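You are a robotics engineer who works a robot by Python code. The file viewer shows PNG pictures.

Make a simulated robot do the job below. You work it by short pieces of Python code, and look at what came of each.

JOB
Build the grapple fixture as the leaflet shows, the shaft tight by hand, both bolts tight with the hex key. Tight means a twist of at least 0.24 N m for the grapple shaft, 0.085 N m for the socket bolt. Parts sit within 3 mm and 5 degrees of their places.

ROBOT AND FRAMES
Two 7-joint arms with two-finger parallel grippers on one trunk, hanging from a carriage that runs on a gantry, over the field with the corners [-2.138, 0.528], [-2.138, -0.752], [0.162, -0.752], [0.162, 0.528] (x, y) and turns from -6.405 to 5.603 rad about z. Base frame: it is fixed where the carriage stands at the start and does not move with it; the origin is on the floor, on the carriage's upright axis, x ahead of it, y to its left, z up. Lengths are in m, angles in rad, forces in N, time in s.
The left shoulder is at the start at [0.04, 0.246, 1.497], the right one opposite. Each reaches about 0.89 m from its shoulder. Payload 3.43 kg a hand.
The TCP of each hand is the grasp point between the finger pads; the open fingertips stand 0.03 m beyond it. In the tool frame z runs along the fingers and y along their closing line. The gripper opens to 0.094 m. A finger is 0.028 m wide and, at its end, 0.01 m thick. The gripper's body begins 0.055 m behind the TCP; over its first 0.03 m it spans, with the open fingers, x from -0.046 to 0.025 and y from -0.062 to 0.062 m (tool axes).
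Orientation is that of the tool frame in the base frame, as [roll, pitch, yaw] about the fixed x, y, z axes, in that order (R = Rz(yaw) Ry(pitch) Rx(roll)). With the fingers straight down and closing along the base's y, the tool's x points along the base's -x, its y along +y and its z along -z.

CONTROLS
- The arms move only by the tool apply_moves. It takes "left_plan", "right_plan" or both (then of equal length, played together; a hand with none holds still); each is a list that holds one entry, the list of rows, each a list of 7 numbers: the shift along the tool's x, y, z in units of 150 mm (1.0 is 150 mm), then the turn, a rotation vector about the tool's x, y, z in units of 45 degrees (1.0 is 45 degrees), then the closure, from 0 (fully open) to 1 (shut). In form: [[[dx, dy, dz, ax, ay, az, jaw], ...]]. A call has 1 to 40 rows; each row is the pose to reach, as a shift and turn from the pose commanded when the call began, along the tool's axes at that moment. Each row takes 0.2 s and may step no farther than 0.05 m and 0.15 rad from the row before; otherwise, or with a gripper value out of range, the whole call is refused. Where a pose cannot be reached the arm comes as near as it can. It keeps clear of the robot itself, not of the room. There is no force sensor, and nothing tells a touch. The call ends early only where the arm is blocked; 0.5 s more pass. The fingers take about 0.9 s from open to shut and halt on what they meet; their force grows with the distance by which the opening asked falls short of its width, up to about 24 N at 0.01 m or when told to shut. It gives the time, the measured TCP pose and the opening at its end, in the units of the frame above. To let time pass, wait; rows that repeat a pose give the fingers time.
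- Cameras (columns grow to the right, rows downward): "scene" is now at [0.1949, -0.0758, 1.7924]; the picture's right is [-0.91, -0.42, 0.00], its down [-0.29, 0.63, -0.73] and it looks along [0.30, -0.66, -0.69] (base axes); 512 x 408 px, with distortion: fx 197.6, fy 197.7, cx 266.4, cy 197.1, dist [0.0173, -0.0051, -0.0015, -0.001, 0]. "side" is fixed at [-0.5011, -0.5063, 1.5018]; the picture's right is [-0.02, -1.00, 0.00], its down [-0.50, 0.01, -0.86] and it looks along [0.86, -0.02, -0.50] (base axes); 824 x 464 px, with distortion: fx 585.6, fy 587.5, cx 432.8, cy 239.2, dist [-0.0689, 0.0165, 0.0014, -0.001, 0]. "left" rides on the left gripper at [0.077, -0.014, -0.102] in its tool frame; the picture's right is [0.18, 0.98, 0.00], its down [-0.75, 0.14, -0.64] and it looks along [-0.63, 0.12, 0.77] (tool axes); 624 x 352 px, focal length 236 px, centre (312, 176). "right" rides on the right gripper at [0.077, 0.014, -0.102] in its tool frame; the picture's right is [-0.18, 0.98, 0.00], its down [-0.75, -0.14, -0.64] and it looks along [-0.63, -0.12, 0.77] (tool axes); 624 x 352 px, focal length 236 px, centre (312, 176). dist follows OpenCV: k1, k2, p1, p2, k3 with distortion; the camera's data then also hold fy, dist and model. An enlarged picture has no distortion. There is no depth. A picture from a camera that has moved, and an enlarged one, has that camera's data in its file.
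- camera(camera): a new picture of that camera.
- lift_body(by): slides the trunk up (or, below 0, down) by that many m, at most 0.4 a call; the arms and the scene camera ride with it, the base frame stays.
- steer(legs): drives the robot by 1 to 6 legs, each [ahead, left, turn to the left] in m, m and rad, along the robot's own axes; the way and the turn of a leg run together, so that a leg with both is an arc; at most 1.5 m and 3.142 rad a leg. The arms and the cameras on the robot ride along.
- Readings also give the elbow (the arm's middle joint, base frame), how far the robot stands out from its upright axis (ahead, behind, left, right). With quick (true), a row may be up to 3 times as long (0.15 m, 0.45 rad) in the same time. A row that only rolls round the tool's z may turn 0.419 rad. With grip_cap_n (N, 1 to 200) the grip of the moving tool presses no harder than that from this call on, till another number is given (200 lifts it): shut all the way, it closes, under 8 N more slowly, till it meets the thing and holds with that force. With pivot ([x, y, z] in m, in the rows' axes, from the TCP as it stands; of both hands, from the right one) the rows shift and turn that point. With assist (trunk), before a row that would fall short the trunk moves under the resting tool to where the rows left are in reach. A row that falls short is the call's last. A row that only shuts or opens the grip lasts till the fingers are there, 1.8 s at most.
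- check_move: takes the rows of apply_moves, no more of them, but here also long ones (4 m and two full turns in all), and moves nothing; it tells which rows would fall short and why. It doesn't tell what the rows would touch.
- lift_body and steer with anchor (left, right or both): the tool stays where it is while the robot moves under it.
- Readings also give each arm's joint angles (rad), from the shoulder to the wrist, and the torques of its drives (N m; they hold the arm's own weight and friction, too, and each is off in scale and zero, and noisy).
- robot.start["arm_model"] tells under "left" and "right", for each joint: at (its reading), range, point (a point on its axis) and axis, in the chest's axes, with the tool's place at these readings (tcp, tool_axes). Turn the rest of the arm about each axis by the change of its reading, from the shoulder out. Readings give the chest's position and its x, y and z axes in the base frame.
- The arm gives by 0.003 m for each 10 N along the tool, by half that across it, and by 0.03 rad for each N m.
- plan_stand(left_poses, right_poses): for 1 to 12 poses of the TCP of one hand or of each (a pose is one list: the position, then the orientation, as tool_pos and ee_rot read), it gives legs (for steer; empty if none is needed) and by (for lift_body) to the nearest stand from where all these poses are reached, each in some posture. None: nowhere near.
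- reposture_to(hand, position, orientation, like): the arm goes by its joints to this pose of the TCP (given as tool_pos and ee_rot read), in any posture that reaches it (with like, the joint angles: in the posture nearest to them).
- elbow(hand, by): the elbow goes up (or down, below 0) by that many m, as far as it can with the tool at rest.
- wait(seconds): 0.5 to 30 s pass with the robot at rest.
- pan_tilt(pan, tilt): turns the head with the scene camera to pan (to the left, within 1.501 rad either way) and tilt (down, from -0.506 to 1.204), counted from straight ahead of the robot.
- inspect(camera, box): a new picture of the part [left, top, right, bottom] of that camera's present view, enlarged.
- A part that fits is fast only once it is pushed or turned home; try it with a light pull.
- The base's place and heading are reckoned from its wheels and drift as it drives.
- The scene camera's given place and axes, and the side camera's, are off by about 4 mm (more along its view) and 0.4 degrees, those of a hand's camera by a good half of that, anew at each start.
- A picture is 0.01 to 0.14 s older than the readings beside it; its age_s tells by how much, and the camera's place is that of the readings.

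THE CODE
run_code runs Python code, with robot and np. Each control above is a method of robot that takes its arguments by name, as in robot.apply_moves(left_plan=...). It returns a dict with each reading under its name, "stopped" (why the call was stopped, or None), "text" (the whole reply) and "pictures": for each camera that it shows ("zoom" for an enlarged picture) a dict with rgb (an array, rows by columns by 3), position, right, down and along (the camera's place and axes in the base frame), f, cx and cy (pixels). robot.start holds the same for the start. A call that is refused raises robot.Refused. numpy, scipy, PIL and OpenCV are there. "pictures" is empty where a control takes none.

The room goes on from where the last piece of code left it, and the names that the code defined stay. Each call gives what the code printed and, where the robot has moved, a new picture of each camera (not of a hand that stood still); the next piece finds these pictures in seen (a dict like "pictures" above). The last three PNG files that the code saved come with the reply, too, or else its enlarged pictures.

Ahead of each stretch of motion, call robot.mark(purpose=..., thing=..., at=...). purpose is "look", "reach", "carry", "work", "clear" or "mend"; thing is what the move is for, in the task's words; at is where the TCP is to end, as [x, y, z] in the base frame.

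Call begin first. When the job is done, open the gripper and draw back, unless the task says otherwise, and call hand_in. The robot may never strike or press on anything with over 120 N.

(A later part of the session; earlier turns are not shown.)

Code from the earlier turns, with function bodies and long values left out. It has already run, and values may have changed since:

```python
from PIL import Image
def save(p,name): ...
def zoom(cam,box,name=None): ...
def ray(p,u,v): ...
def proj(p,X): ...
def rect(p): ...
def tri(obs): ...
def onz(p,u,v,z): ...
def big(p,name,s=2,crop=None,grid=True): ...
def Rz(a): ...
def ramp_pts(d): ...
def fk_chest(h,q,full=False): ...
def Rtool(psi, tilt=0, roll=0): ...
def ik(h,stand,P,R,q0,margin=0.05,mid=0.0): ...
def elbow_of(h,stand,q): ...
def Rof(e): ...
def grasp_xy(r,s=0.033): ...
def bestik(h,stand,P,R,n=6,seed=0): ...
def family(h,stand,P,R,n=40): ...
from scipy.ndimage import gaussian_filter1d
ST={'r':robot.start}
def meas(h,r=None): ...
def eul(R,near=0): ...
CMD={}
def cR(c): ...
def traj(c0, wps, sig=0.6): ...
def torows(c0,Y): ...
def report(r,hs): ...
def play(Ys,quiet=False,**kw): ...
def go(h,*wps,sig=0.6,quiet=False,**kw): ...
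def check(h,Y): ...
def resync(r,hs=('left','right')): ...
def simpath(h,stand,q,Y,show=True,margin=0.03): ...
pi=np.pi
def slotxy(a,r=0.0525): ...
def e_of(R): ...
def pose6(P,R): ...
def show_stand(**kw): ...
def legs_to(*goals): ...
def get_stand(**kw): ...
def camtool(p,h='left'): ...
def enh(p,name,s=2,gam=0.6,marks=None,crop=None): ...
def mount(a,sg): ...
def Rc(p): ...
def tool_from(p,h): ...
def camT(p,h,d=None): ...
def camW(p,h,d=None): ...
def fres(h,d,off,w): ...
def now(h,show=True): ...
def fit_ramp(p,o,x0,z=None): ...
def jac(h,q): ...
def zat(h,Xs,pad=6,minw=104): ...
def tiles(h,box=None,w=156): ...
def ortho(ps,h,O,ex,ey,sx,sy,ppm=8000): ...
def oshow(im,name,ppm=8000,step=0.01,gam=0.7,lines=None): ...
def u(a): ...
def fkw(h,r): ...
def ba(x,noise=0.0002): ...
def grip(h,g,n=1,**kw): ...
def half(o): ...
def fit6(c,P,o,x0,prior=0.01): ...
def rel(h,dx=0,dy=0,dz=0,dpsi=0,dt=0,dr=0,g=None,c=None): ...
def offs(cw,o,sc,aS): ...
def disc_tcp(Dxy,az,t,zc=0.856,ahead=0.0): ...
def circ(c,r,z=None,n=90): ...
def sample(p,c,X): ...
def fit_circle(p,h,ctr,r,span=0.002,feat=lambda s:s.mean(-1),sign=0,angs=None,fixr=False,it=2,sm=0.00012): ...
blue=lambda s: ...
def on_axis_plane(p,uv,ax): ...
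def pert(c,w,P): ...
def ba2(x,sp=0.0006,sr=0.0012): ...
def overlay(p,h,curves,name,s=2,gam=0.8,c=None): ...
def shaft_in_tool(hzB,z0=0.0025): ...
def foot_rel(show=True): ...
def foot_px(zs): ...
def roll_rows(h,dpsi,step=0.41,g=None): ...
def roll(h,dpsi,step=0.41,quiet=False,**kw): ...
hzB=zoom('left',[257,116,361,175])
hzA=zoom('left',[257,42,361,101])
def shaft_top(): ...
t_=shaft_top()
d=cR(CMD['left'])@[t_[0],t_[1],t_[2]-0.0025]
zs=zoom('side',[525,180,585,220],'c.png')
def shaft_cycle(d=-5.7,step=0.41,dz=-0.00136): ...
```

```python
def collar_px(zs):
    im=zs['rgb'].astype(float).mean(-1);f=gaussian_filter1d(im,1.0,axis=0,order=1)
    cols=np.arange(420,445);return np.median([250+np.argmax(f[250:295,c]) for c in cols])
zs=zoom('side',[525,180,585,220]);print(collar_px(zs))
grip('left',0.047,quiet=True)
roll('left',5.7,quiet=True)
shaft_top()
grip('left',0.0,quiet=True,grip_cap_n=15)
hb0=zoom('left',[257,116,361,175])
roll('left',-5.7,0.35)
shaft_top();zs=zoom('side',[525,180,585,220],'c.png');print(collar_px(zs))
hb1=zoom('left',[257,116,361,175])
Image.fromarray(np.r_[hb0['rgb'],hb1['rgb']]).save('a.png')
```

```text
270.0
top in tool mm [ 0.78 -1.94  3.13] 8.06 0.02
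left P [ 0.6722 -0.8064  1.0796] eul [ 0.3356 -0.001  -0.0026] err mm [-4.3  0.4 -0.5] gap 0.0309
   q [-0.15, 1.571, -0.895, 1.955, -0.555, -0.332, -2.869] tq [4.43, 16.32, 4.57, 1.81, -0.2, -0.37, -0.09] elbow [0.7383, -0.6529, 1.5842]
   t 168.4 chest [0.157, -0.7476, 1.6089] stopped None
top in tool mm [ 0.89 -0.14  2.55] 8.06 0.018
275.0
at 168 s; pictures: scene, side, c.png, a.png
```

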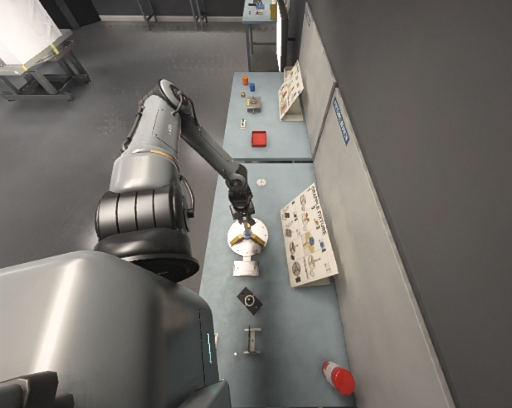

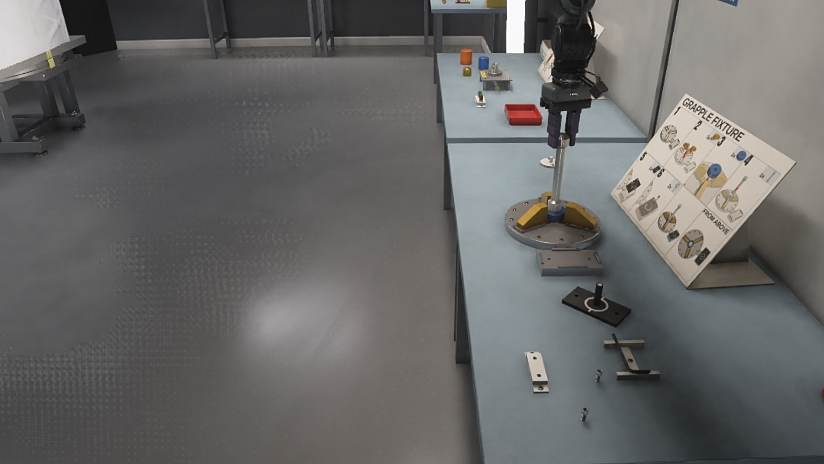

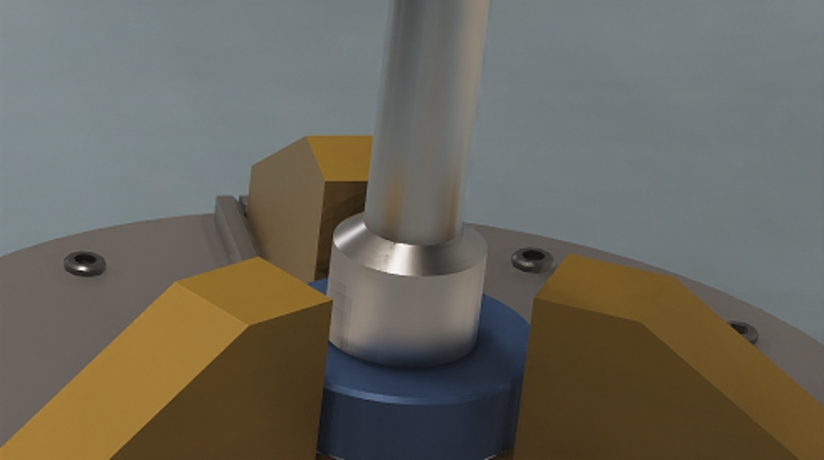

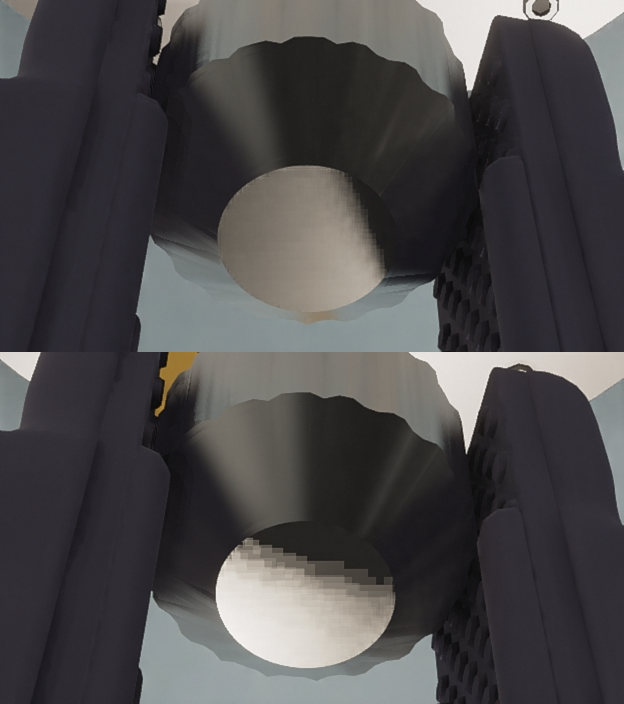

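```python
grip('left',0.047,quiet=True)
roll('left',2.6)
t_=shaft_top()
d=cR(CMD['left'])@[t_[0],t_[1],0]
go('left',(rel('left',*(0.8*d),g=0.04),0.002),quiet=True)
shaft_top()
grip('left',0.0,grip_cap_n=20)
def flute_phase(p=None):
    p=p or zoom('left',[257,116,361,175]);c=camT(p,'left')
    t_,_,_=fit_circle(c,None,[0,0,0.0025],0.00806,span=0.004,sign=-1,it=4)
    a=np.linspace(-0.9,0.9,120);t=np.linspace(0.0145,0.0175,121);ctr=t_+[0,0,0.0085]
    X=ctr+np.c_[np.cos(a),np.sin(a),0*a][:,None,:]*t[None,:,None]
    g=np.abs(gaussian_filter1d(sample(p,c,X).mean(-1),3,axis=1,order=1));rr=t[g.argmax(1)]
    rr=rr-np.polyval(np.polyfit(a,rr,2),a)
    best=max(range(12,30),key=lambda n:abs((rr*np.exp(-1j*n*a)).sum()))
    return best,round(float(-np.angle((rr*np.exp(-1j*18*a)).sum())/18),4)
print(flute_phase(hb0),flute_phase(hb1),flute_phase())
for i in range(2):
    roll('left',-0.4,0.15);print(flute_phase(),collar_px(zoom('side',[525,180,585,220])))
```

```text
left P [ 0.674  -0.8064  1.0801] eul [ 2.9346 -0.005  -0.0026] err mm [-2.5  0.4  0. ] gap 0.0469
   q [-0.15, 1.567, -0.888, 1.955, -0.567, -0.337, -0.267] tq [4.2, 15.98, 4.2, 2.54, -0.16, -0.1, 0.06] elbow [0.7392, -0.6504, 1.5787]
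   t 171.2 chest [0.1573, -0.7475, 1.609] stopped None
top in tool mm [ -1.55  -0.75 -14.37] 6.28 0.286
top in tool mm [ 0.78  1.39 -0.2 ] 8.104 0.264
left P [ 0.6715 -0.8065  1.0801] eul [ 2.9326 -0.005   0.0016] err mm [-3.9 -0.6  0. ] gap 0.0306
   q [-0.154, 1.569, -0.892, 1.96, -0.559, -0.339, -0.265] tq [2.8, 15.93, 4.1, 1.45, -0.65, 0.01, -0.01] elbow [0.7395, -0.6493, 1.5805]
   t 174.3 chest [0.1572, -0.7478, 1.609] stopped None
(21, 0.1628) (17, 0.0227) (22, 0.0868)
left P [ 0.6714 -0.8067  1.0801] eul [ 2.5336 -0.006   0.0016] err mm [-4.  -0.8  0. ] gap 0.0306
   q [-0.155, 1.571, -0.892, 1.96, -0.553, -0.339, -0.667] tq [2.34, 15.51, 2.97, 1.93, -0.75, 0.08, 0.0] elbow [0.7382, -0.6504, 1.5785]
   t 175.5 chest [0.1572, -0.7478, 1.609] stopped None
(21, 0.1458) 276.0
left P [ 0.6713 -0.8068  1.0799] eul [ 2.1326 -0.005   0.0026] err mm [-4.1 -0.9 -0.2] gap 0.0306
   q [-0.154, 1.569, -0.89, 1.957, -0.557, -0.335, -1.07] tq [2.94, 16.41, 3.92, 1.24, -0.56, -0.34, -0.02] elbow [0.7366, -0.6517, 1.5817]
   t 176.6 chest [0.1571, -0.7477, 1.609] stopped None
(21, -0.1667) 276.0
at 177 s; pictures: scene, left, side, 421_zoom.png, 423_zoom.png, 424_zoom.png
```

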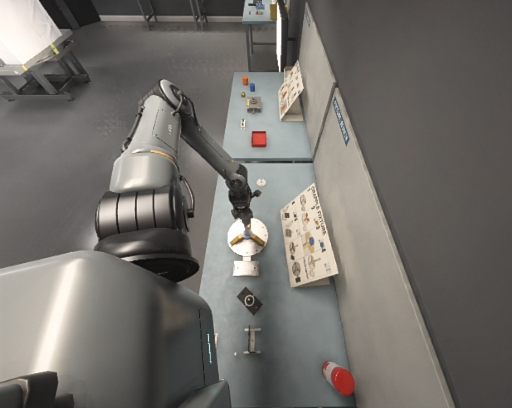

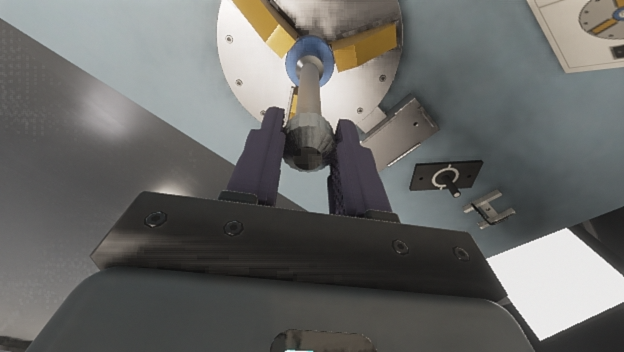

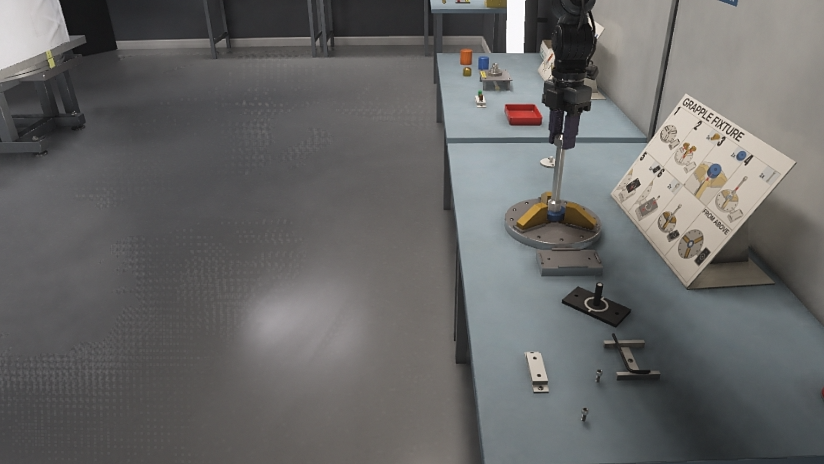

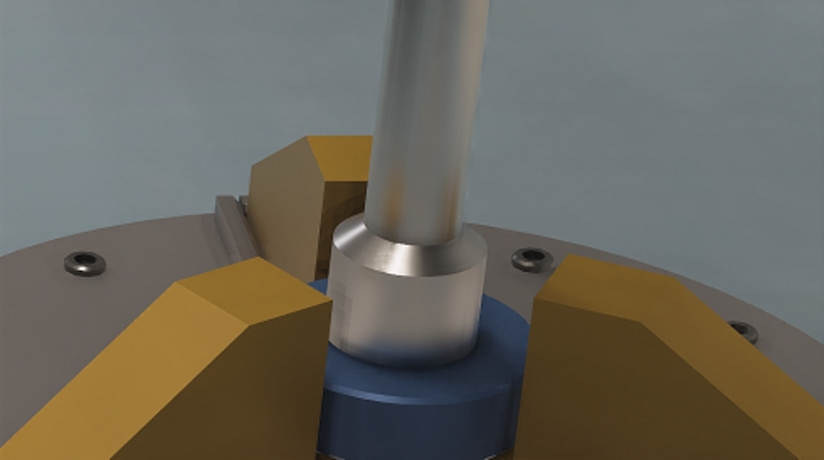

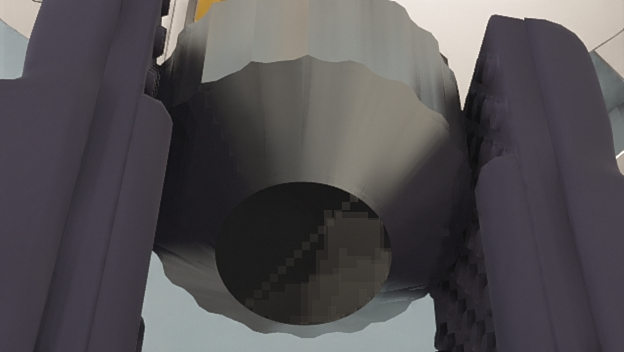

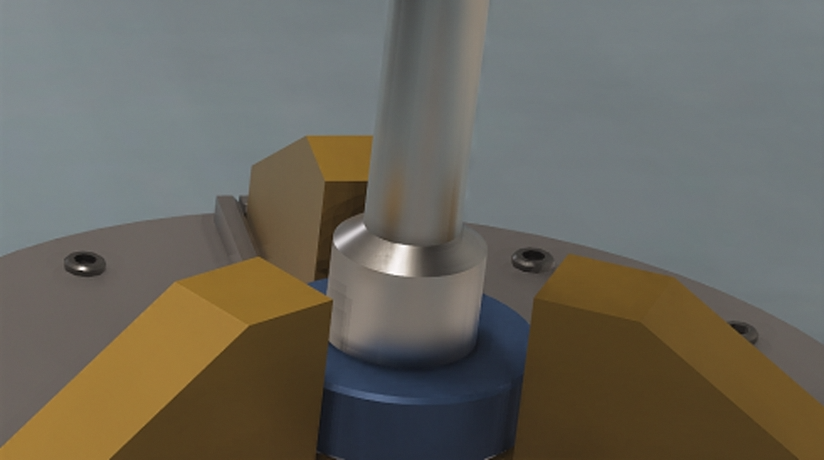

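```python
import glob,os
def shaft_top2(p):
    c=camT(p,'left');best=None
    for x0 in(-0.002,0,0.002):
      for sg in(0,1,-1):
        t_,r_,e=fit_circle(c,None,[x0,0,0.0025],0.00806,span=0.0025,sign=sg,it=3,fixr=True)
        if best is None or e<best[1]: best=(t_,e)
    return best
def flute_phase(p=None,n=20):
    p=p or zoom('left',[257,116,361,175]);c=camT(p,'left');t_,e=shaft_top2(p)
    a=np.linspace(-0.8,0.8,120);t=np.linspace(0.0145,0.0175,121);ctr=t_+[0,0,0.0085]
    X=ctr+np.c_[np.cos(a),np.sin(a),0*a][:,None,:]*t[None,:,None]
    g=np.abs(gaussian_filter1d(sample(p,c,X).mean(-1),3,axis=1,order=1));rr=t[g.argmax(1)]
    rr=rr-np.polyval(np.polyfit(a,rr,2),a)
    best=max(range(12,30),key=lambda n:abs((rr*np.exp(-1j*n*a)).sum()))
    return best,round(float(-np.angle((rr*np.exp(-1j*n*a)).sum())/n),3),(t_*1000).round(2),round(e*1000,3)
print(flute_phase(hb0),flute_phase(hb1),flute_phase())
fs=sorted(glob.glob('*_zoom.png'))[-8:];print(fs)
ims=[np.array(Image.open(f).convert('RGB')) for f in fs];ims=[i for i in ims if i.shape[:2]==(352,624)]
Image.fromarray(np.clip(255*(np.concatenate([i[:200] for i in ims],0)/255.)**.7,0,255).astype(np.uint8)).save('a.png')
```

```text
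(20, 0.132, array([ 1.38, -0.07,  2.5 ]), np.float64(0.037)) (12, 0.072, array([ 0.93, -0.15,  2.5 ]), np.float64(0.014)) (20, 0.135, array([-0.27, -0.05,  2.5 ]), np.float64(0.075))
[]
Traceback (most recent call last):
  File "code76", line 21, in <module>
    Image.fromarray(np.clip(255*(np.concatenate([i[:200] for i in ims],0)/255.)**.7,0,255).astype(np.uint8)).save('a.png')
                                 ~~~~~~~~~~~~~~^^^^^^^^^^^^^^^^^^^^^^^^^^
ValueError: need at least one array to concatenate
at 177 s; pictures: 426_zoom.png
```

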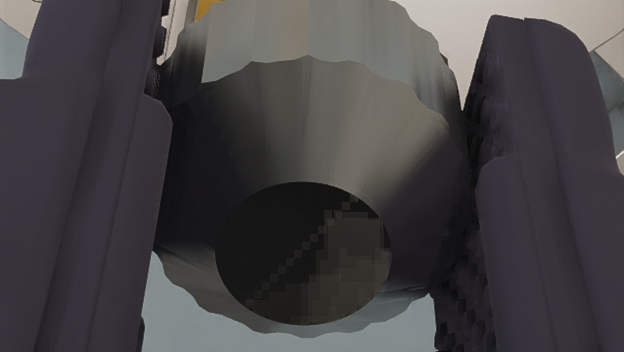

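```python
strip=[zoom('left',[257,116,361,175])]
for i in range(3):
    roll('left',-0.55,0.15);p=zoom('left',[257,116,361,175]);strip.append(p)
    print(flute_phase(p),collar_px(zoom('side',[525,180,585,220])))
    if abs(ST['r']['left_joint torques'][6])>0.3: break
Image.fromarray(np.clip(255*(np.concatenate([p['rgb'][:200] for p in strip],0)/255.)**.7,0,255).astype(np.uint8)).save('a.png')
```

```text
left P [ 0.6711 -0.807   1.0798] eul [ 1.5806 -0.     -0.0006] err mm [-4.3 -1.1 -0.3] gap 0.0305
   q [-0.152, 1.567, -0.888, 1.957, -0.564, -0.335, -1.62] tq [2.71, 18.03, 3.8, 0.06, -0.35, -0.62, -0.04] elbow [0.7366, -0.6517, 1.5817]
   t 177.9 chest [0.157, -0.7477, 1.609] stopped None
(21, 0.141, array([-0.28, -0.12,  2.5 ]), np.float64(0.085)) 277.0
left P [ 0.6722 -0.807   1.0784] eul [ 1.0326 -0.008  -0.0026] err mm [-3.2 -1.1 -1.7] gap 0.0305
   q [-0.157, 1.573, -0.892, 1.957, -0.55, -0.33, -2.169] tq [2.24, 18.54, 3.76, 1.03, -0.96, -0.56, -0.11] elbow [0.7377, -0.6486, 1.582]
   t 179.2 chest [0.1569, -0.7478, 1.609] stopped None
(20, 0.132, array([-0.21, -0.18,  2.5 ]), np.float64(0.073)) 278.0
left P [ 0.6722 -0.8068  1.0783] eul [ 0.4896 -0.003  -0.0026] err mm [-3.2 -0.9 -1.8] gap 0.0305
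   q [-0.155, 1.569, -0.89, 1.957, -0.555, -0.333, -2.712] tq [2.75, 16.37, 3.52, 0.77, -0.47, -0.71, -0.24] elbow [0.7375, -0.6512, 1.5819]
   t 180.4 chest [0.157, -0.7477, 1.609] stopped None
(20, 0.124, array([-0.  , -0.22,  2.5 ]), np.float64(0.063)) 278.0
at 180 s; pictures: scene, left, side, a.png
```

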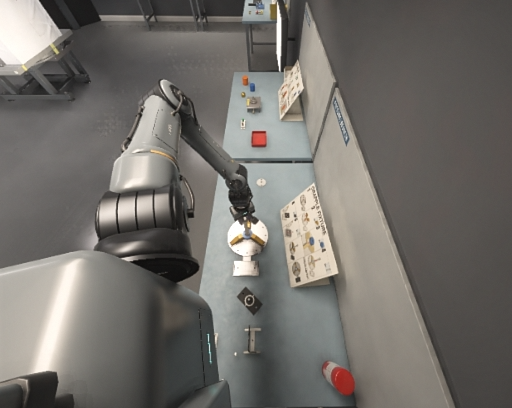

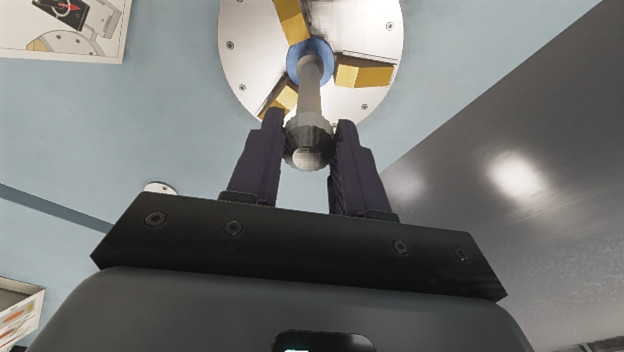

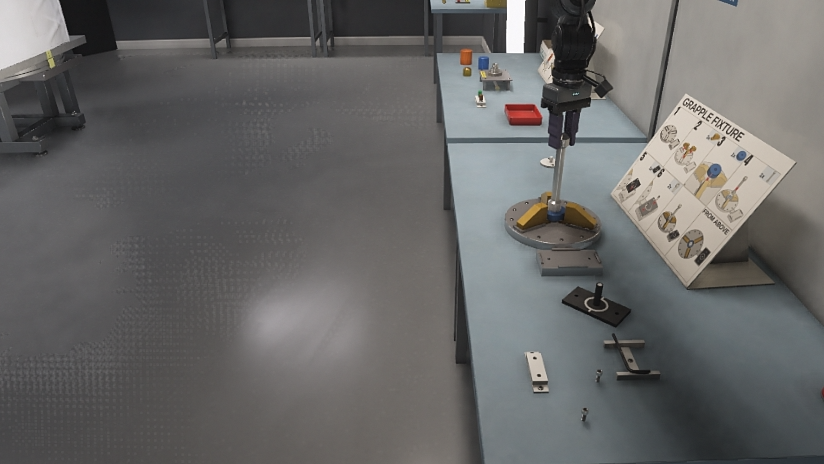

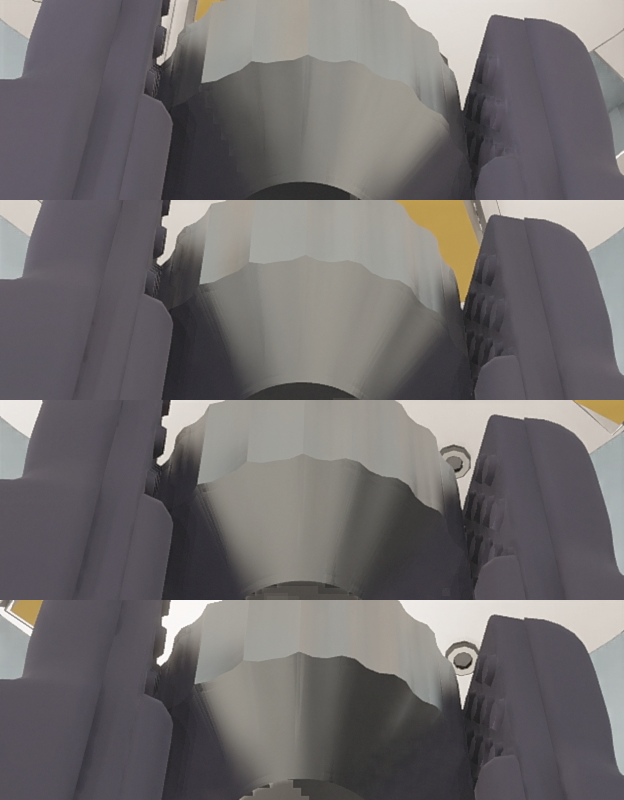

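```python
roll('left',-0.25,0.13);p=zoom('left',[257,116,361,175]);strip.append(p)
print(flute_phase(p),collar_px(zoom('side',[525,180,585,220],'c.png')))
```

```text
left P [ 0.6723 -0.8067  1.0783] eul [ 0.2376  0.001  -0.0006] err mm [-3.1 -0.8 -1.8] gap 0.0305
   q [-0.155, 1.569, -0.89, 1.958, -0.559, -0.339, -2.964] tq [2.93, 16.66, 3.33, 1.26, -0.58, -0.62, -0.22] elbow [0.7375, -0.6512, 1.5819]
   t 181.4 chest [0.1571, -0.7477, 1.609] stopped None
(21, 0.1, array([ 0.14, -0.21,  2.5 ]), np.float64(0.041)) 278.0
at 181 s; pictures: scene, left, side, c.png
```

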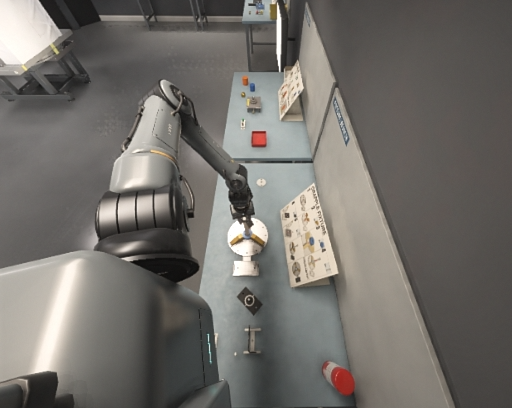

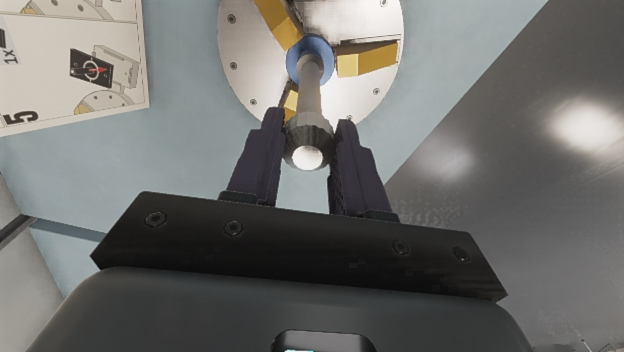

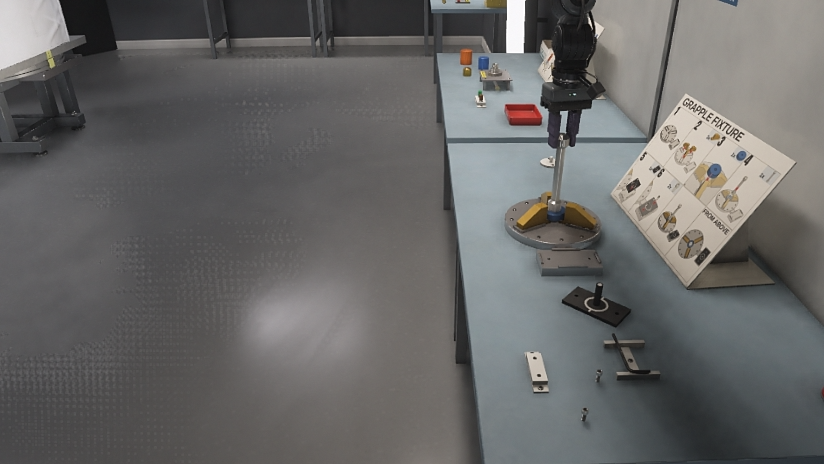

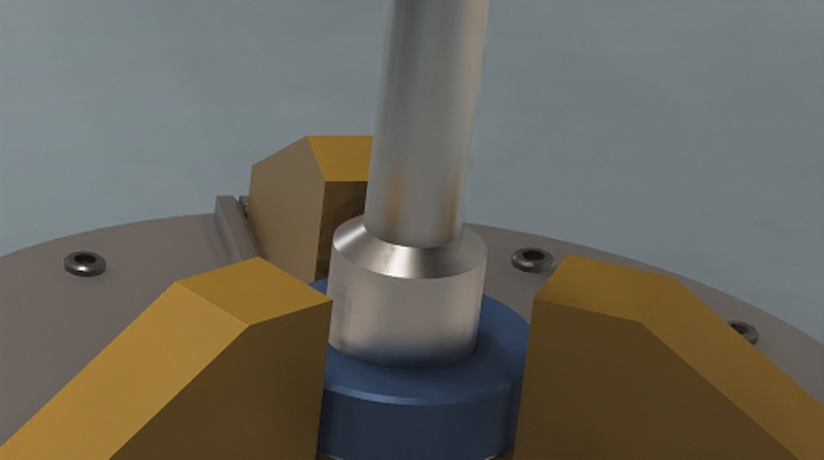

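```python
grip('left',0.047,quiet=True)
roll('left',1.9)
grip('left',0.0,grip_cap_n=200)
print(flute_phase())
for i in range(3):
    roll('left',-0.4,0.14);p=zoom('left',[257,116,361,175]);strip.append(p)
    print(flute_phase(p))
    if abs(ST['r']['left_joint torques'][6]-0.05)>0.47: break
zoom('side',[525,180,585,220],'c.png')
```

```text
left P [ 0.6737 -0.8058  1.0804] eul [ 2.1416 -0.007  -0.0046] err mm [-1.7  0.1  0.3] gap 0.0466
   q [-0.159, 1.574, -0.888, 1.96, -0.553, -0.337, -1.059] tq [4.31, 16.07, 4.33, 2.36, 0.06, -0.02, -0.03] elbow [0.738, -0.6517, 1.5842]
   t 183.6 chest [0.1573, -0.7476, 1.609] stopped None
left P [ 0.6716 -0.8067  1.0805] eul [2.1336 0.001  0.0016] err mm [-3.8 -0.8  0.4] gap 0.0313
   q [-0.157, 1.573, -0.887, 1.96, -0.56, -0.332, -1.065] tq [3.42, 17.12, 4.19, 0.26, -0.53, -0.57, 0.02] elbow [0.7373, -0.6495, 1.5804]
   t 184.6 chest [0.1569, -0.7477, 1.609] stopped None
(20, 0.119, array([ 1.66, -0.18,  2.5 ]), np.float64(0.17))
left P [ 0.6717 -0.8065  1.0804] eul [ 1.7406 -0.001  -0.0026] err mm [-3.7 -0.6  0.3] gap 0.0312
   q [-0.159, 1.571, -0.887, 1.96, -0.562, -0.335, -1.459] tq [4.14, 16.28, 3.87, 1.25, -0.55, -0.53, -0.3] elbow [0.7373, -0.6495, 1.5804]
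   t 185.9 chest [0.157, -0.7477, 1.609] stopped None
(19, 0.104, array([ 1.69, -0.13,  2.5 ]), np.float64(0.143))
left P [ 0.6719 -0.8034  1.0797] eul [ 1.3426  0.001  -0.0006] err mm [-3.5  2.5 -0.4] gap 0.0304
   q [-0.161, 1.573, -0.887, 1.958, -0.559, -0.332, -1.859] tq [5.2, 15.72, 5.38, 2.55, 0.02, -0.29, -0.35] elbow [0.7373, -0.6495, 1.5804]
   t 187.0 chest [0.1572, -0.7474, 1.609] stopped None
(20, 0.131, array([ 2.78, -0.24,  2.5 ]), np.float64(0.175))
left P [ 0.6724 -0.8038  1.0796] eul [ 0.9506  0.001  -0.0006] err mm [-3.   2.1 -0.5] gap 0.0306
   q [-0.159, 1.573, -0.887, 1.958, -0.559, -0.335, -2.25] tq [4.37, 16.31, 4.16, 2.58, 0.0, -0.03, -0.58] elbow [0.7373, -0.6495, 1.5804]
   t 188.1 chest [0.1572, -0.7475, 1.6089] stopped None
(20, 0.113, array([ 2.32, -0.24,  2.5 ]), np.float64(0.158))
at 188 s; pictures: scene, left, side, c.png
```

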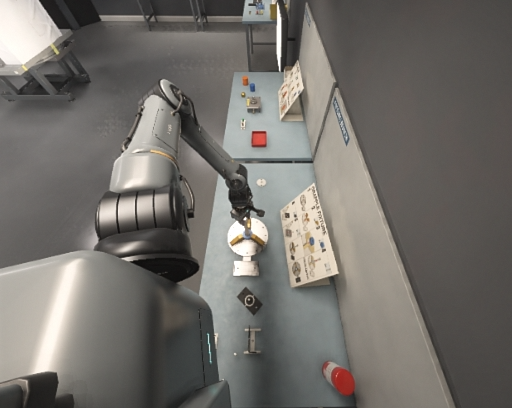

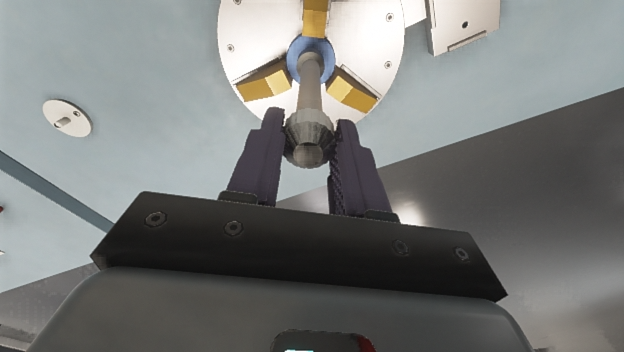

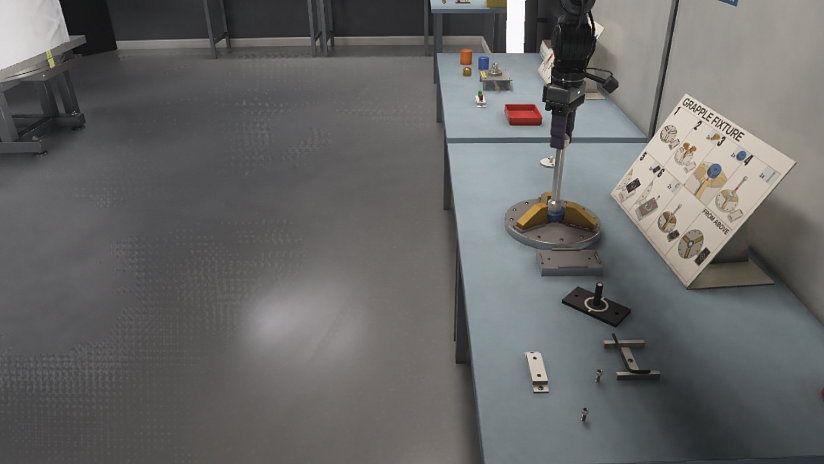

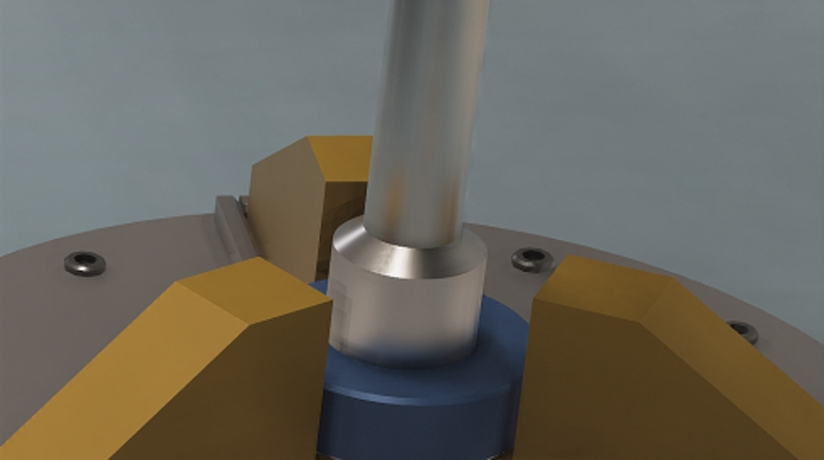

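```python
qn=np.array(ST['r']['left_joint angles'])
PLt=np.array([0.365,-0.828]);H1=np.array([0.502,-0.764]);H2=np.array([0.502,-0.848]);B1=np.array([0.173,-0.781]);B2=np.array([0.094,-0.740])
for xc,zc in ((-0.22,1.46),(-0.26,1.43),(-0.26,1.40),(-0.30,1.38)):
    st=(xc,-0.748,-1.31,zc);c=rel('left',xc-0.157,0,0.055+zc-1.609);q,_=simpath('left',(0.157,-0.748,-1.31,1.609),qn,traj(CMD['left'],[(rel('left',dz=0.055),)]));q=q[-1]
    print(xc,zc)
    for n,w in (('plate',[*PLt,0.895,pi-.74,0,0,0]),('platf',[0.502,-0.806,0.915,pi,0,0,0]),('b1',[*B1,0.897,2*pi-.6,0,0,0]),('h2',[*H2,0.915,2*pi-.2,0,0,0]),('h2e',[*H2,0.915,2*pi-5.8,0,0,0]),('b2',[*B2,0.897,2*pi-.6,0,0,0]),('h1',[*H1,0.915,2*pi-.2,0,0,0]),('h1e',[*H1,0.915,2*pi-5.8,0,0,0]),('key',[0.19,-0.83,0.885,pi,-0.9,0,0])):
        Q,e=simpath('left',st,q,traj(c,[(w,)]));q=Q[-1];c=np.array(w,float)
        print('   ',n,q.round(2),round(e,4),elbow_of('left',st,q)[3].round(2),np.linalg.svd(jac('left',q))[2][-1].round(2))
```

```text
-0.22 1.46
    plate [-0.08  1.43 -0.83  1.64 -0.66 -0.2  -0.97] 0.0002 [ 0.35 -0.65  1.39] [ 0.63  0.08 -0.75  0.01  0.12  0.06  0.1 ]
    platf [-0.02  1.39 -0.74  1.19 -0.8   0.08 -0.54] 0.0001 [ 0.35 -0.66  1.38] [ 0.53  0.12 -0.78  0.05  0.2   0.14  0.2 ]
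    b1 [-0.42  1.33 -0.72  2.08 -0.53 -0.68  2.43] 0.0002 [ 0.34 -0.62  1.36] [ 0.62  0.15 -0.74  0.01  0.14  0.04  0.14]
    h2 [ 0.05  1.26 -0.55  1.09 -0.99 -0.06  2.28] 0.0002 [ 0.34 -0.67  1.34] [ 0.37  0.19 -0.77  0.09  0.25  0.28  0.29]
    h2e [ 1.01  1.36 -1.95  1.18 -0.64  0.2  -2.97] 0.0001 [ 0.36 -0.71  1.4 ] [ 0.57 -0.04 -0.77  0.04  0.19  0.09  0.18]
    b2 [ 0.45  1.28 -1.93  2.18 -0.16 -0.87  2.51] 0.0002 [ 0.34 -0.69  1.34] [ 0.65 -0.08 -0.73  0.    0.09  0.01  0.16]
    h1 [ 0.68  1.5  -1.74  1.27 -0.53  0.21  2.58] 0.0002 [ 0.36 -0.67  1.41] [ 0.67 -0.01 -0.74  0.01  0.07  0.03  0.06]
    h1e [ 1.15  1.49 -2.26  1.28 -0.47  0.23 -2.97] 0.0001 [ 0.36 -0.68  1.42] [ 0.64 -0.04 -0.75  0.01  0.11  0.03  0.09]
    key [ 0.71  0.67 -2.46  1.75  1.26 -1.92 -1.02] 0.0087 [ 0.26 -0.83  1.23] [-0.17  0.28  0.44  0.13 -0.72  0.21  0.36]
-0.26 1.43
    plate [-0.05  1.5  -0.83  1.6  -0.69 -0.09 -0.98] 0.0002 [ 0.32 -0.65  1.38] [-0.67 -0.04  0.74 -0.01 -0.07 -0.03 -0.05]
    platf [ 0.09  1.39 -0.74  1.05 -0.91  0.14 -0.65] 0.0001 [ 0.31 -0.67  1.35] [ 0.5   0.12 -0.78  0.07  0.21  0.18  0.22]
    b1 [-0.28  1.51 -0.87  2.12 -0.49 -0.55  2.51] 0.0001 [ 0.32 -0.64  1.38] [-0.69 -0.03  0.72 -0.   -0.04 -0.01 -0.03]
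    h2 [ 0.23  1.27 -0.66  0.94 -1.06  0.    2.18] 0.0002 [ 0.31 -0.69  1.32] [ 0.37  0.16 -0.78  0.11  0.23  0.31  0.28]
    h2e [ 1.31  1.34 -2.29  1.08 -0.63  0.34 -2.97] 0.0002 [ 0.33 -0.73  1.38] [ 0.5  -0.08 -0.77  0.06  0.27  0.12  0.25]
    b2 [ 0.97  1.39 -2.43  2.25 -0.18 -0.77  2.54] 0.0002 [ 0.32 -0.69  1.36] [ 0.64 -0.14 -0.74  0.    0.12  0.01  0.11]
    h1 [ 1.2   1.5  -2.23  1.17 -0.58  0.32  2.53] 0.0001 [ 0.32 -0.67  1.39] [ 0.65 -0.03 -0.75  0.02  0.1   0.04  0.08]
    h1e [ 1.41  1.45 -2.54  1.15 -0.48  0.36 -2.97] 0.0091 [ 0.32 -0.69  1.4 ] [-0.57  0.08  0.77 -0.03 -0.21 -0.06 -0.18]
    key [ 0.78  0.85 -2.45  1.88  1.13 -1.84 -0.98] 0.0067 [ 0.26 -0.81  1.24] [-0.18  0.27  0.44  0.1  -0.73  0.16  0.37]
-0.26 1.4
    plate [-0.04  1.6  -0.86  1.69 -0.68 -0.07 -0.92] 0.0002 [ 0.32 -0.65  1.38] [-0.72  0.02  0.69  0.    0.03  0.01  0.02]
    platf [ 0.07  1.49 -0.77  1.16 -0.89  0.18 -0.57] 0.0001 [ 0.32 -0.66  1.35] [ 0.62  0.06 -0.76  0.03  0.12  0.08  0.11]
    b1 [-0.05  1.6  -1.09  2.21 -0.51 -0.54  2.58] 0.0001 [ 0.32 -0.65  1.38] [-0.71  0.01  0.7   0.    0.02  0.    0.01]
    h2 [ 0.29  1.38 -0.8   1.07 -1.04  0.08  2.3 ] 0.0002 [ 0.32 -0.68  1.32] [ 0.52  0.11 -0.78  0.07  0.19  0.19  0.18]
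    h2e [ 1.6   1.38 -2.54  1.17 -0.68  0.33 -2.97] 0.0013 [ 0.33 -0.72  1.38] [ 0.51 -0.11 -0.77  0.06  0.26  0.12  0.23]
    b2 [ 1.14  1.49 -2.54  2.34 -0.25 -0.79  2.53] 0.0001 [ 0.32 -0.67  1.36] [ 0.67 -0.09 -0.73  0.    0.08  0.01  0.05]
    h1 [ 1.37  1.59 -2.24  1.23 -0.72  0.26  2.44] 0.0002 [ 0.32 -0.65  1.38] [-0.72 -0.01  0.69  0.    0.02  0.01  0.02]
    h1e [-0.8   1.69 -0.3   1.27 -0.5   0.35 -2.97] 0.0002 [ 0.33 -0.68  1.4 ] [-0.57  0.31  0.03  0.08  0.57  0.17  0.46]
    key [-0.61  0.13 -0.27  1.95  1.44 -0.61 -2.85] 0.0001 [-0.02 -0.55  1.11] [ 0.14  0.54 -0.49 -0.08  0.55 -0.32  0.17]
-0.3 1.38
    plate [-0.01  1.62 -0.84  1.6  -0.72  0.03 -0.98] 0.0001 [ 0.28 -0.66  1.37] [-0.73  0.04  0.67  0.01  0.06  0.03  0.04]
    platf [ 0.24  1.39 -0.72  0.9  -1.09  0.15 -0.81] 0.0002 [ 0.28 -0.68  1.31] [ 0.45  0.12 -0.78  0.11  0.21  0.25  0.23]
    b1 [-0.03  1.71 -1.09  2.19 -0.49 -0.42  2.56] 0.0002 [ 0.28 -0.65  1.4 ] [ 0.74 -0.05 -0.66 -0.   -0.11 -0.02 -0.05]
    h2 [ 0.47  1.29 -0.77  0.77 -1.19  0.03  2.05] 0.0001 [ 0.28 -0.71  1.29] [ 0.35  0.13 -0.78  0.13  0.2   0.35  0.27]
    h2e [ 1.53  1.29 -2.54  0.97 -0.66  0.49 -2.97] 0.0111 [ 0.29 -0.75  1.35] [ 0.41 -0.1  -0.74  0.1   0.36  0.14  0.33]
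    b2 [ 1.32  1.74 -2.54  2.35 -0.47 -0.67  2.44] 0.0075 [ 0.26 -0.59  1.36] [ 0.74  0.19 -0.61 -0.   -0.19 -0.02 -0.09]
    h1 [ 1.41  1.53 -2.27  1.05 -0.77  0.38  2.37] 0.0001 [ 0.28 -0.67  1.35] [ 0.67 -0.02 -0.74  0.02  0.06  0.03  0.06]
    h1e [ 1.38  1.38 -2.54  0.91 -0.5   0.58 -2.97] 0.0351 [ 0.29 -0.71  1.34] [ 0.46 -0.07 -0.75  0.08  0.34  0.09  0.31]
    key [ 2.2   2.54 -2.54  2.38 -1.14 -1.38 -0.58] 0.1407 [ 0.1  -0.48  1.2 ] [ 0.23  0.02  0.02 -0.04 -0.77 -0.02  0.59]
at 188 s; pictures: none, as the robot has not moved
```

```python
q1=np.array([0.04,1.599,-1.073,1.984,-0.571,-0.328,2.848]);st=(0.157,-0.748,-1.31,1.609)
P,R=fk_chest('left',q1);c1=np.r_[Rz(st[2])@P+[st[0],st[1],st[3]],eul(Rz(st[2])@R,6),0]
print(simpath('left',st,q1,traj(c1,[(rel('left',dpsi=-5.7,c=c1),)]))[0][-1])
def use_pose(H,hd,beta=pi/4,L=0.07):
    R=Rtool(hd,beta);return [*(np.r_[H,0.879+L]-R@[0.0,0,0.022]),hd,beta,0,0]
def simseq(st,q,c,seq):
    for n,w in seq:
        Q,e=simpath('left',st,q,traj(c,[(w,)]));q=Q[-1];c=np.array(w,float)
        print('   ',n,q.round(2),round(e,4),elbow_of('left',st,q)[3].round(2),np.linalg.svd(jac('left',q))[2][-1][6].round(2))
    return q,c
for xc,th,zc in ((-0.22,-1.57,1.42),(-0.27,-1.57,1.40),(-0.27,-1.7,1.40)):
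    st=(xc,-0.748,th,zc);q,_=simpath('left',(0.157,-0.748,-1.31,1.609),qn,traj(CMD['left'],[(rel('left',dz=0.055),)]));q=q[-1]
    P,R=fk_chest('left',q);c=np.r_[Rz(th)@P+[xc,-0.748,zc],eul(Rz(th)@R,1),0];print(xc,th,zc,c)
    simseq(st,q,c,(('plate',[*PLt,0.895,pi-.74,0,0,0]),('platf',[0.502,-0.806,0.915,pi,0,0,0]),('b1',[*B1,0.897,2*pi-.6,0,0,0]),('h2',[*H2,0.912,2*pi-.4,0,0,0]),('b2',[*B2,0.897,2*pi-.6,0,0,0]),('h1',[*H1,0.912,2*pi-.4,0,0,0]),('up',[*H1,0.96,pi,0,0,0]),('key',[0.175,-0.83,0.885,pi,-pi/4,0,0]),('kup',[0.25,-0.8,1.0,pi,0,0,0]),('turn',[0.35,-0.8,1.0,1.2,0.2,0,0]),('use+60',use_pose(H1,1.05)),('use0',use_pose(H1,0)),('use-90',use_pose(H1,-1.57))))
```

```text
[-0.0155  1.599  -1.0171  1.9834 -0.5732 -0.3266 -2.85  ]
-0.22 -1.57 1.42 [ 0.2661 -0.9372  0.946   0.6732  0.0001  0.0001  0.    ]
    plate [-0.17  1.74 -1.3   1.82 -0.1  -0.08 -0.69] 0.0002 [ 0.37 -0.8   1.45] 0.1
    platf [-0.13  1.73 -1.41  1.42 -0.03  0.3   0.01] 0.0 [ 0.37 -0.8   1.44] 0.15
    b1 [ 0.03  1.59 -1.63  2.23  0.04 -0.65  2.52] 0.0002 [ 0.37 -0.79  1.39] -0.01
    h2 [ 0.13  1.69 -1.47  1.4  -0.24  0.29  2.68] 0.0001 [ 0.37 -0.79  1.43] 0.12
    b2 [-0.06  1.39 -1.74  2.3   0.37 -0.87  2.29] 0.0002 [ 0.35 -0.78  1.33] -0.07
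    h1 [ 0.02  1.71 -1.67  1.41  0.08  0.3   2.75] 0.0001 [ 0.37 -0.78  1.44] 0.14
    up [-0.38  1.85 -1.42  1.53  0.24  0.3   0.12] 0.0001 [ 0.36 -0.82  1.48] 0.24
    key [-0.55  0.9  -0.6   2.06 -0.88 -1.81  0.28] 0.0002 [ 0.28 -0.69  1.22] 0.34
    kup [-0.98  2.21 -0.98  2.37  0.49 -0.37  0.19] 0.0001 [ 0.31 -0.95  1.51] -0.14
    turn [-1.12  2.37 -0.93  2.13  0.38 -0.14 -1.48] 0.0002 [ 0.28 -1.    1.5 ] -0.25
    use+60 [-1.12  1.82 -0.22  1.55 -0.96 -0.12 -1.88] 0.0002 [ 0.36 -0.87  1.43] 0.37
    use0 [-1.12  1.92 -0.78  1.9   0.12 -0.92 -2.81] 0.0002 [ 0.35 -0.88  1.44] 0.44
    use-90 [-1.12  2.01 -0.77  2.36 -1.44 -1.98 -2.19] 0.2983 [ 0.34 -0.91  1.45] 0.07
-0.27 -1.57 1.4 [ 0.2161 -0.9372  0.926   0.6732  0.0001  0.0001  0.    ]
    plate [-0.12  1.79 -1.35  1.73 -0.09  0.06 -0.7 ] 0.0002 [ 0.31 -0.8   1.44] 0.14
    platf [-0.05  1.71 -1.46  1.26 -0.06  0.45 -0.01] 0.0 [ 0.32 -0.79  1.42] 0.18
    b1 [ 0.19  1.73 -1.77  2.21  0.   -0.49  2.51] 0.0 [ 0.32 -0.78  1.42] -0.06
    h2 [ 0.28  1.67 -1.57  1.22 -0.31  0.44  2.61] 0.0001 [ 0.32 -0.79  1.4 ] 0.13
    b2 [ 0.12  1.57 -1.91  2.32  0.3  -0.73  2.34] 0.0002 [ 0.31 -0.78  1.37] -0.0
    h1 [ 0.21  1.7  -1.82  1.25  0.03  0.45  2.72] 0.0002 [ 0.32 -0.78  1.41] 0.18
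    up [-0.27  1.83 -1.5   1.36  0.23  0.46  0.12] 0.0001 [ 0.31 -0.81  1.45] 0.28
    key [-0.71  0.91 -0.31  2.09 -1.19 -1.74  0.43] 0.0001 [ 0.24 -0.67  1.22] 0.35
    kup [-0.87  2.26 -1.13  2.29  0.52 -0.2   0.2 ] 0.0002 [ 0.26 -0.94  1.51] -0.16
    turn [-1.12  2.38 -1.04  2.02  0.48 -0.01 -1.48] 0.0001 [ 0.23 -1.    1.48] -0.28
    use+60 [-1.12  1.9  -0.35  1.43 -0.84  0.03 -1.93] 0.0002 [ 0.3  -0.89  1.42] 0.42
    use0 [-1.12  1.98 -0.87  1.81  0.18 -0.79 -2.76] 0.0001 [ 0.3  -0.9   1.43] 0.45
    use-90 [-1.12  2.06 -0.85  2.3  -1.44 -1.98 -2.06] 0.312 [ 0.29 -0.92  1.44] 0.09
-0.27 -1.7 1.4 [ 0.1874 -0.9986  0.926   0.5432  0.0001  0.0001  0.    ]
    plate [-0.18  1.78 -1.57  1.71  0.18  0.07 -0.6 ] 0.0 [ 0.3  -0.87  1.44] 0.13
    platf [-0.13  1.66 -1.78  1.2   0.37  0.44  0.27] 0.0001 [ 0.31 -0.86  1.4 ] 0.12
    b1 [ 0.11  1.7  -1.92  2.19  0.27 -0.47  2.5 ] 0.0 [ 0.31 -0.85  1.41] 0.05
    h2 [ 0.18  1.69 -1.86  1.21  0.12  0.47  2.89] 0.0001 [ 0.31 -0.85  1.41] 0.17
    b2 [ 0.04  1.5  -2.05  2.28  0.59 -0.7   2.3 ] 0.0002 [ 0.3  -0.85  1.35] -0.02
    h1 [ 0.59  1.66 -2.54  1.18  0.41  0.43  2.97] 0.0014 [ 0.31 -0.84  1.4 ] 0.24
    up [ 0.03  1.76 -2.04  1.29  0.48  0.44  0.25] 0.0002 [ 0.31 -0.85  1.43] 0.25
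    key [-0.78  1.15 -0.56  2.14 -0.54 -1.64  0.25] 0.0002 [ 0.28 -0.77  1.27] 0.42
    kup [-1.12  2.16 -1.21  2.25  0.82 -0.23  0.18] 0.0002 [ 0.24 -1.01  1.46] -0.14
    turn [-1.12  2.21 -1.17  2.    0.57 -0.04 -1.52] 0.0002 [ 0.23 -1.02  1.47] -0.25
    use+60 [-1.12  1.88 -0.63  1.47 -0.58  0.11 -1.8 ] 0.0002 [ 0.28 -0.95  1.42] -0.38
    use0 [-1.12  1.84 -1.01  1.77  0.3  -0.8  -2.75] 0.0002 [ 0.29 -0.93  1.41] 0.29
    use-90 [-0.78  1.01 -2.54  0.06  1.09 -1.06 -2.97] 0.1429 [ 0.26 -0.7   1.28] 0.16
at 188 s; pictures: none, as the robot has not moved
```

```python
c=CMD['left'].copy()
robot.mark(purpose="clear",thing="grapple shaft",at=[float(c[0]),float(c[1]),1.135])
grip('left',0.06,quiet=True)
go('left',(rel('left',dz=0.035,dpsi=0.3),0.009),(rel('left',-0.02,0,0.058,1.3,g=0.04),0.02,0.14))
zoom('side',[500,115,620,255],'a.png')
robot.mark(purpose="reach",thing="target plate",at=[*map(float,PLt),0.96])
L=legs_to((-0.03,-0.748,ST['r']['robot x, y, heading'][2]),(-0.22,-0.728,-1.57));print(L)
r=robot.steer(legs=L);print(r['robot x, y, heading'],r['stopped']);CMD['left'][3]-=0.26;CMD['right'][3]-=0.26;resync(r)
if not r['stopped']:
    r=robot.lift_body(by=-0.135);resync(r);report(r,['left','right'])
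    CMD['left'][:6]=now('left')
```

```text
left P [ 0.6514 -0.8048  1.1377] eul [ 2.2366 -0.     -0.0046] err mm [-4.   1.1 -0.4] gap 0.0402
   q [-0.007, 1.719, -1.004, 2.161, -0.595, -0.354, -0.846] tq [4.24, 14.83, 4.15, 2.39, -0.05, 0.04, 0.04] elbow [0.737, -0.652, 1.6304]
   t 192.3 chest [0.1572, -0.7475, 1.609] stopped None
[[-0.05049783737883449, -0.18016197828637645, 0.0], [-0.04520611216880975, -0.18620086080924103, -0.2650000000000001]]
[-0.2237, -0.7257, -1.574] None
left P [ 0.2372 -0.9086  1.0029] eul [ 1.9726 -0.003  -0.0046] err mm [0. 0. 0.] gap 0.0402
   q [-0.005, 1.719, -1.007, 2.159, -0.593, -0.353, -0.848] tq [4.22, 14.36, 4.22, 2.42, -0.04, -0.03, -0.01] elbow [0.3575, -0.7833, 1.4974]
right P [-0.7265 -0.9176  1.1353] eul [-1.5706 -0.002  -0.0016] err mm [0. 0. 0.] gap 0.094
   q [0.143, 2.15, -0.995, 2.332, -0.607, -0.035, 1.965] tq [3.3, 17.06, 3.83, -0.05, 0.05, 0.18, -0.13] elbow [-0.7721, -0.7633, 1.6395]
   t 197.4 chest [-0.2262, -0.7272, 1.4731] stopped None
left cam-TCP [ 0.2378 -0.908   1.0023] [ 1.9729 -0.0033 -0.0033] minus cmd mm [ 0.63  0.56 -0.6 ] mrad [ 0.3 -0.3  1.3]
at 197 s; pictures: scene, right, left, side, a.png
```

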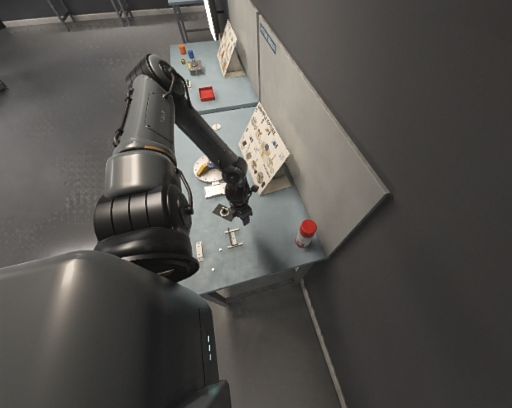

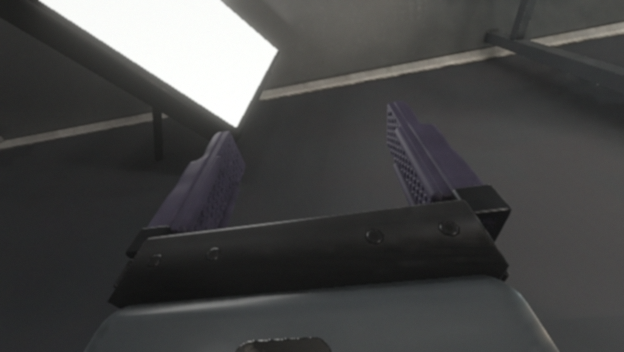

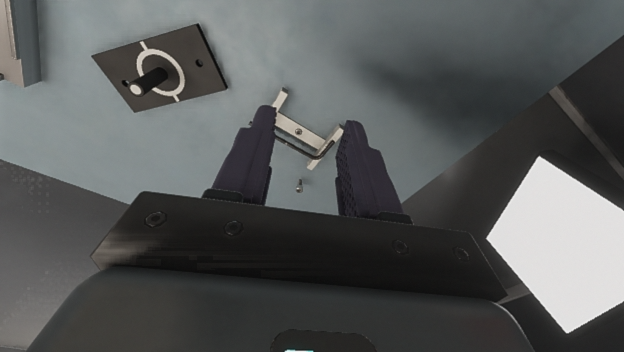

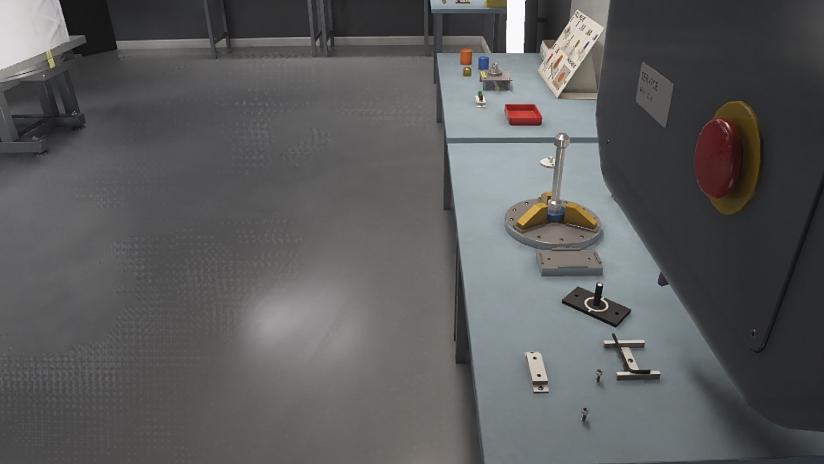

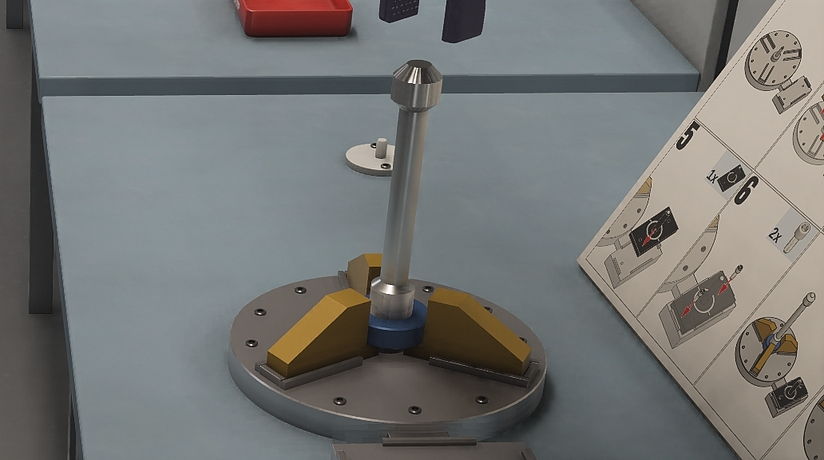

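```python
h20a=zoom('left',[80,15,245,120]);enh(h20a,'a.png',gam=0.6)
h20b=zoom('left',[250,80,360,200]);enh(h20b,'b.png',gam=0.7)
zp=zoom('side',[555,275,640,332],'c.png')
pr=seen['right'];plf=seen['left']
for a in ((236,128),(278,50)):
    for b_ in ((540,156),(486,237),(566,333)): print(a,b_,*tri([(pr,*a),(plf,*b_)]))
```

```text
(236, 128) (540, 156) [-1.0855 -1.1591  0.2174] [0.1537 0.1537]
(236, 128) (486, 237) [-0.7877 -0.8756  0.6941] [0.2328 0.2328]
(236, 128) (566, 333) [-0.7744 -0.8398  0.9433] [0.132 0.132]
(278, 50) (540, 156) [-0.8785 -1.0262  0.2494] [0.0053 0.0053]
(278, 50) (486, 237) [-0.7665 -0.8303  0.5764] [0.1388 0.1388]
(278, 50) (566, 333) [-0.7429 -0.8181  0.8975] [0.0862 0.0862]
at 197 s; pictures: a.png, b.png, c.png
```

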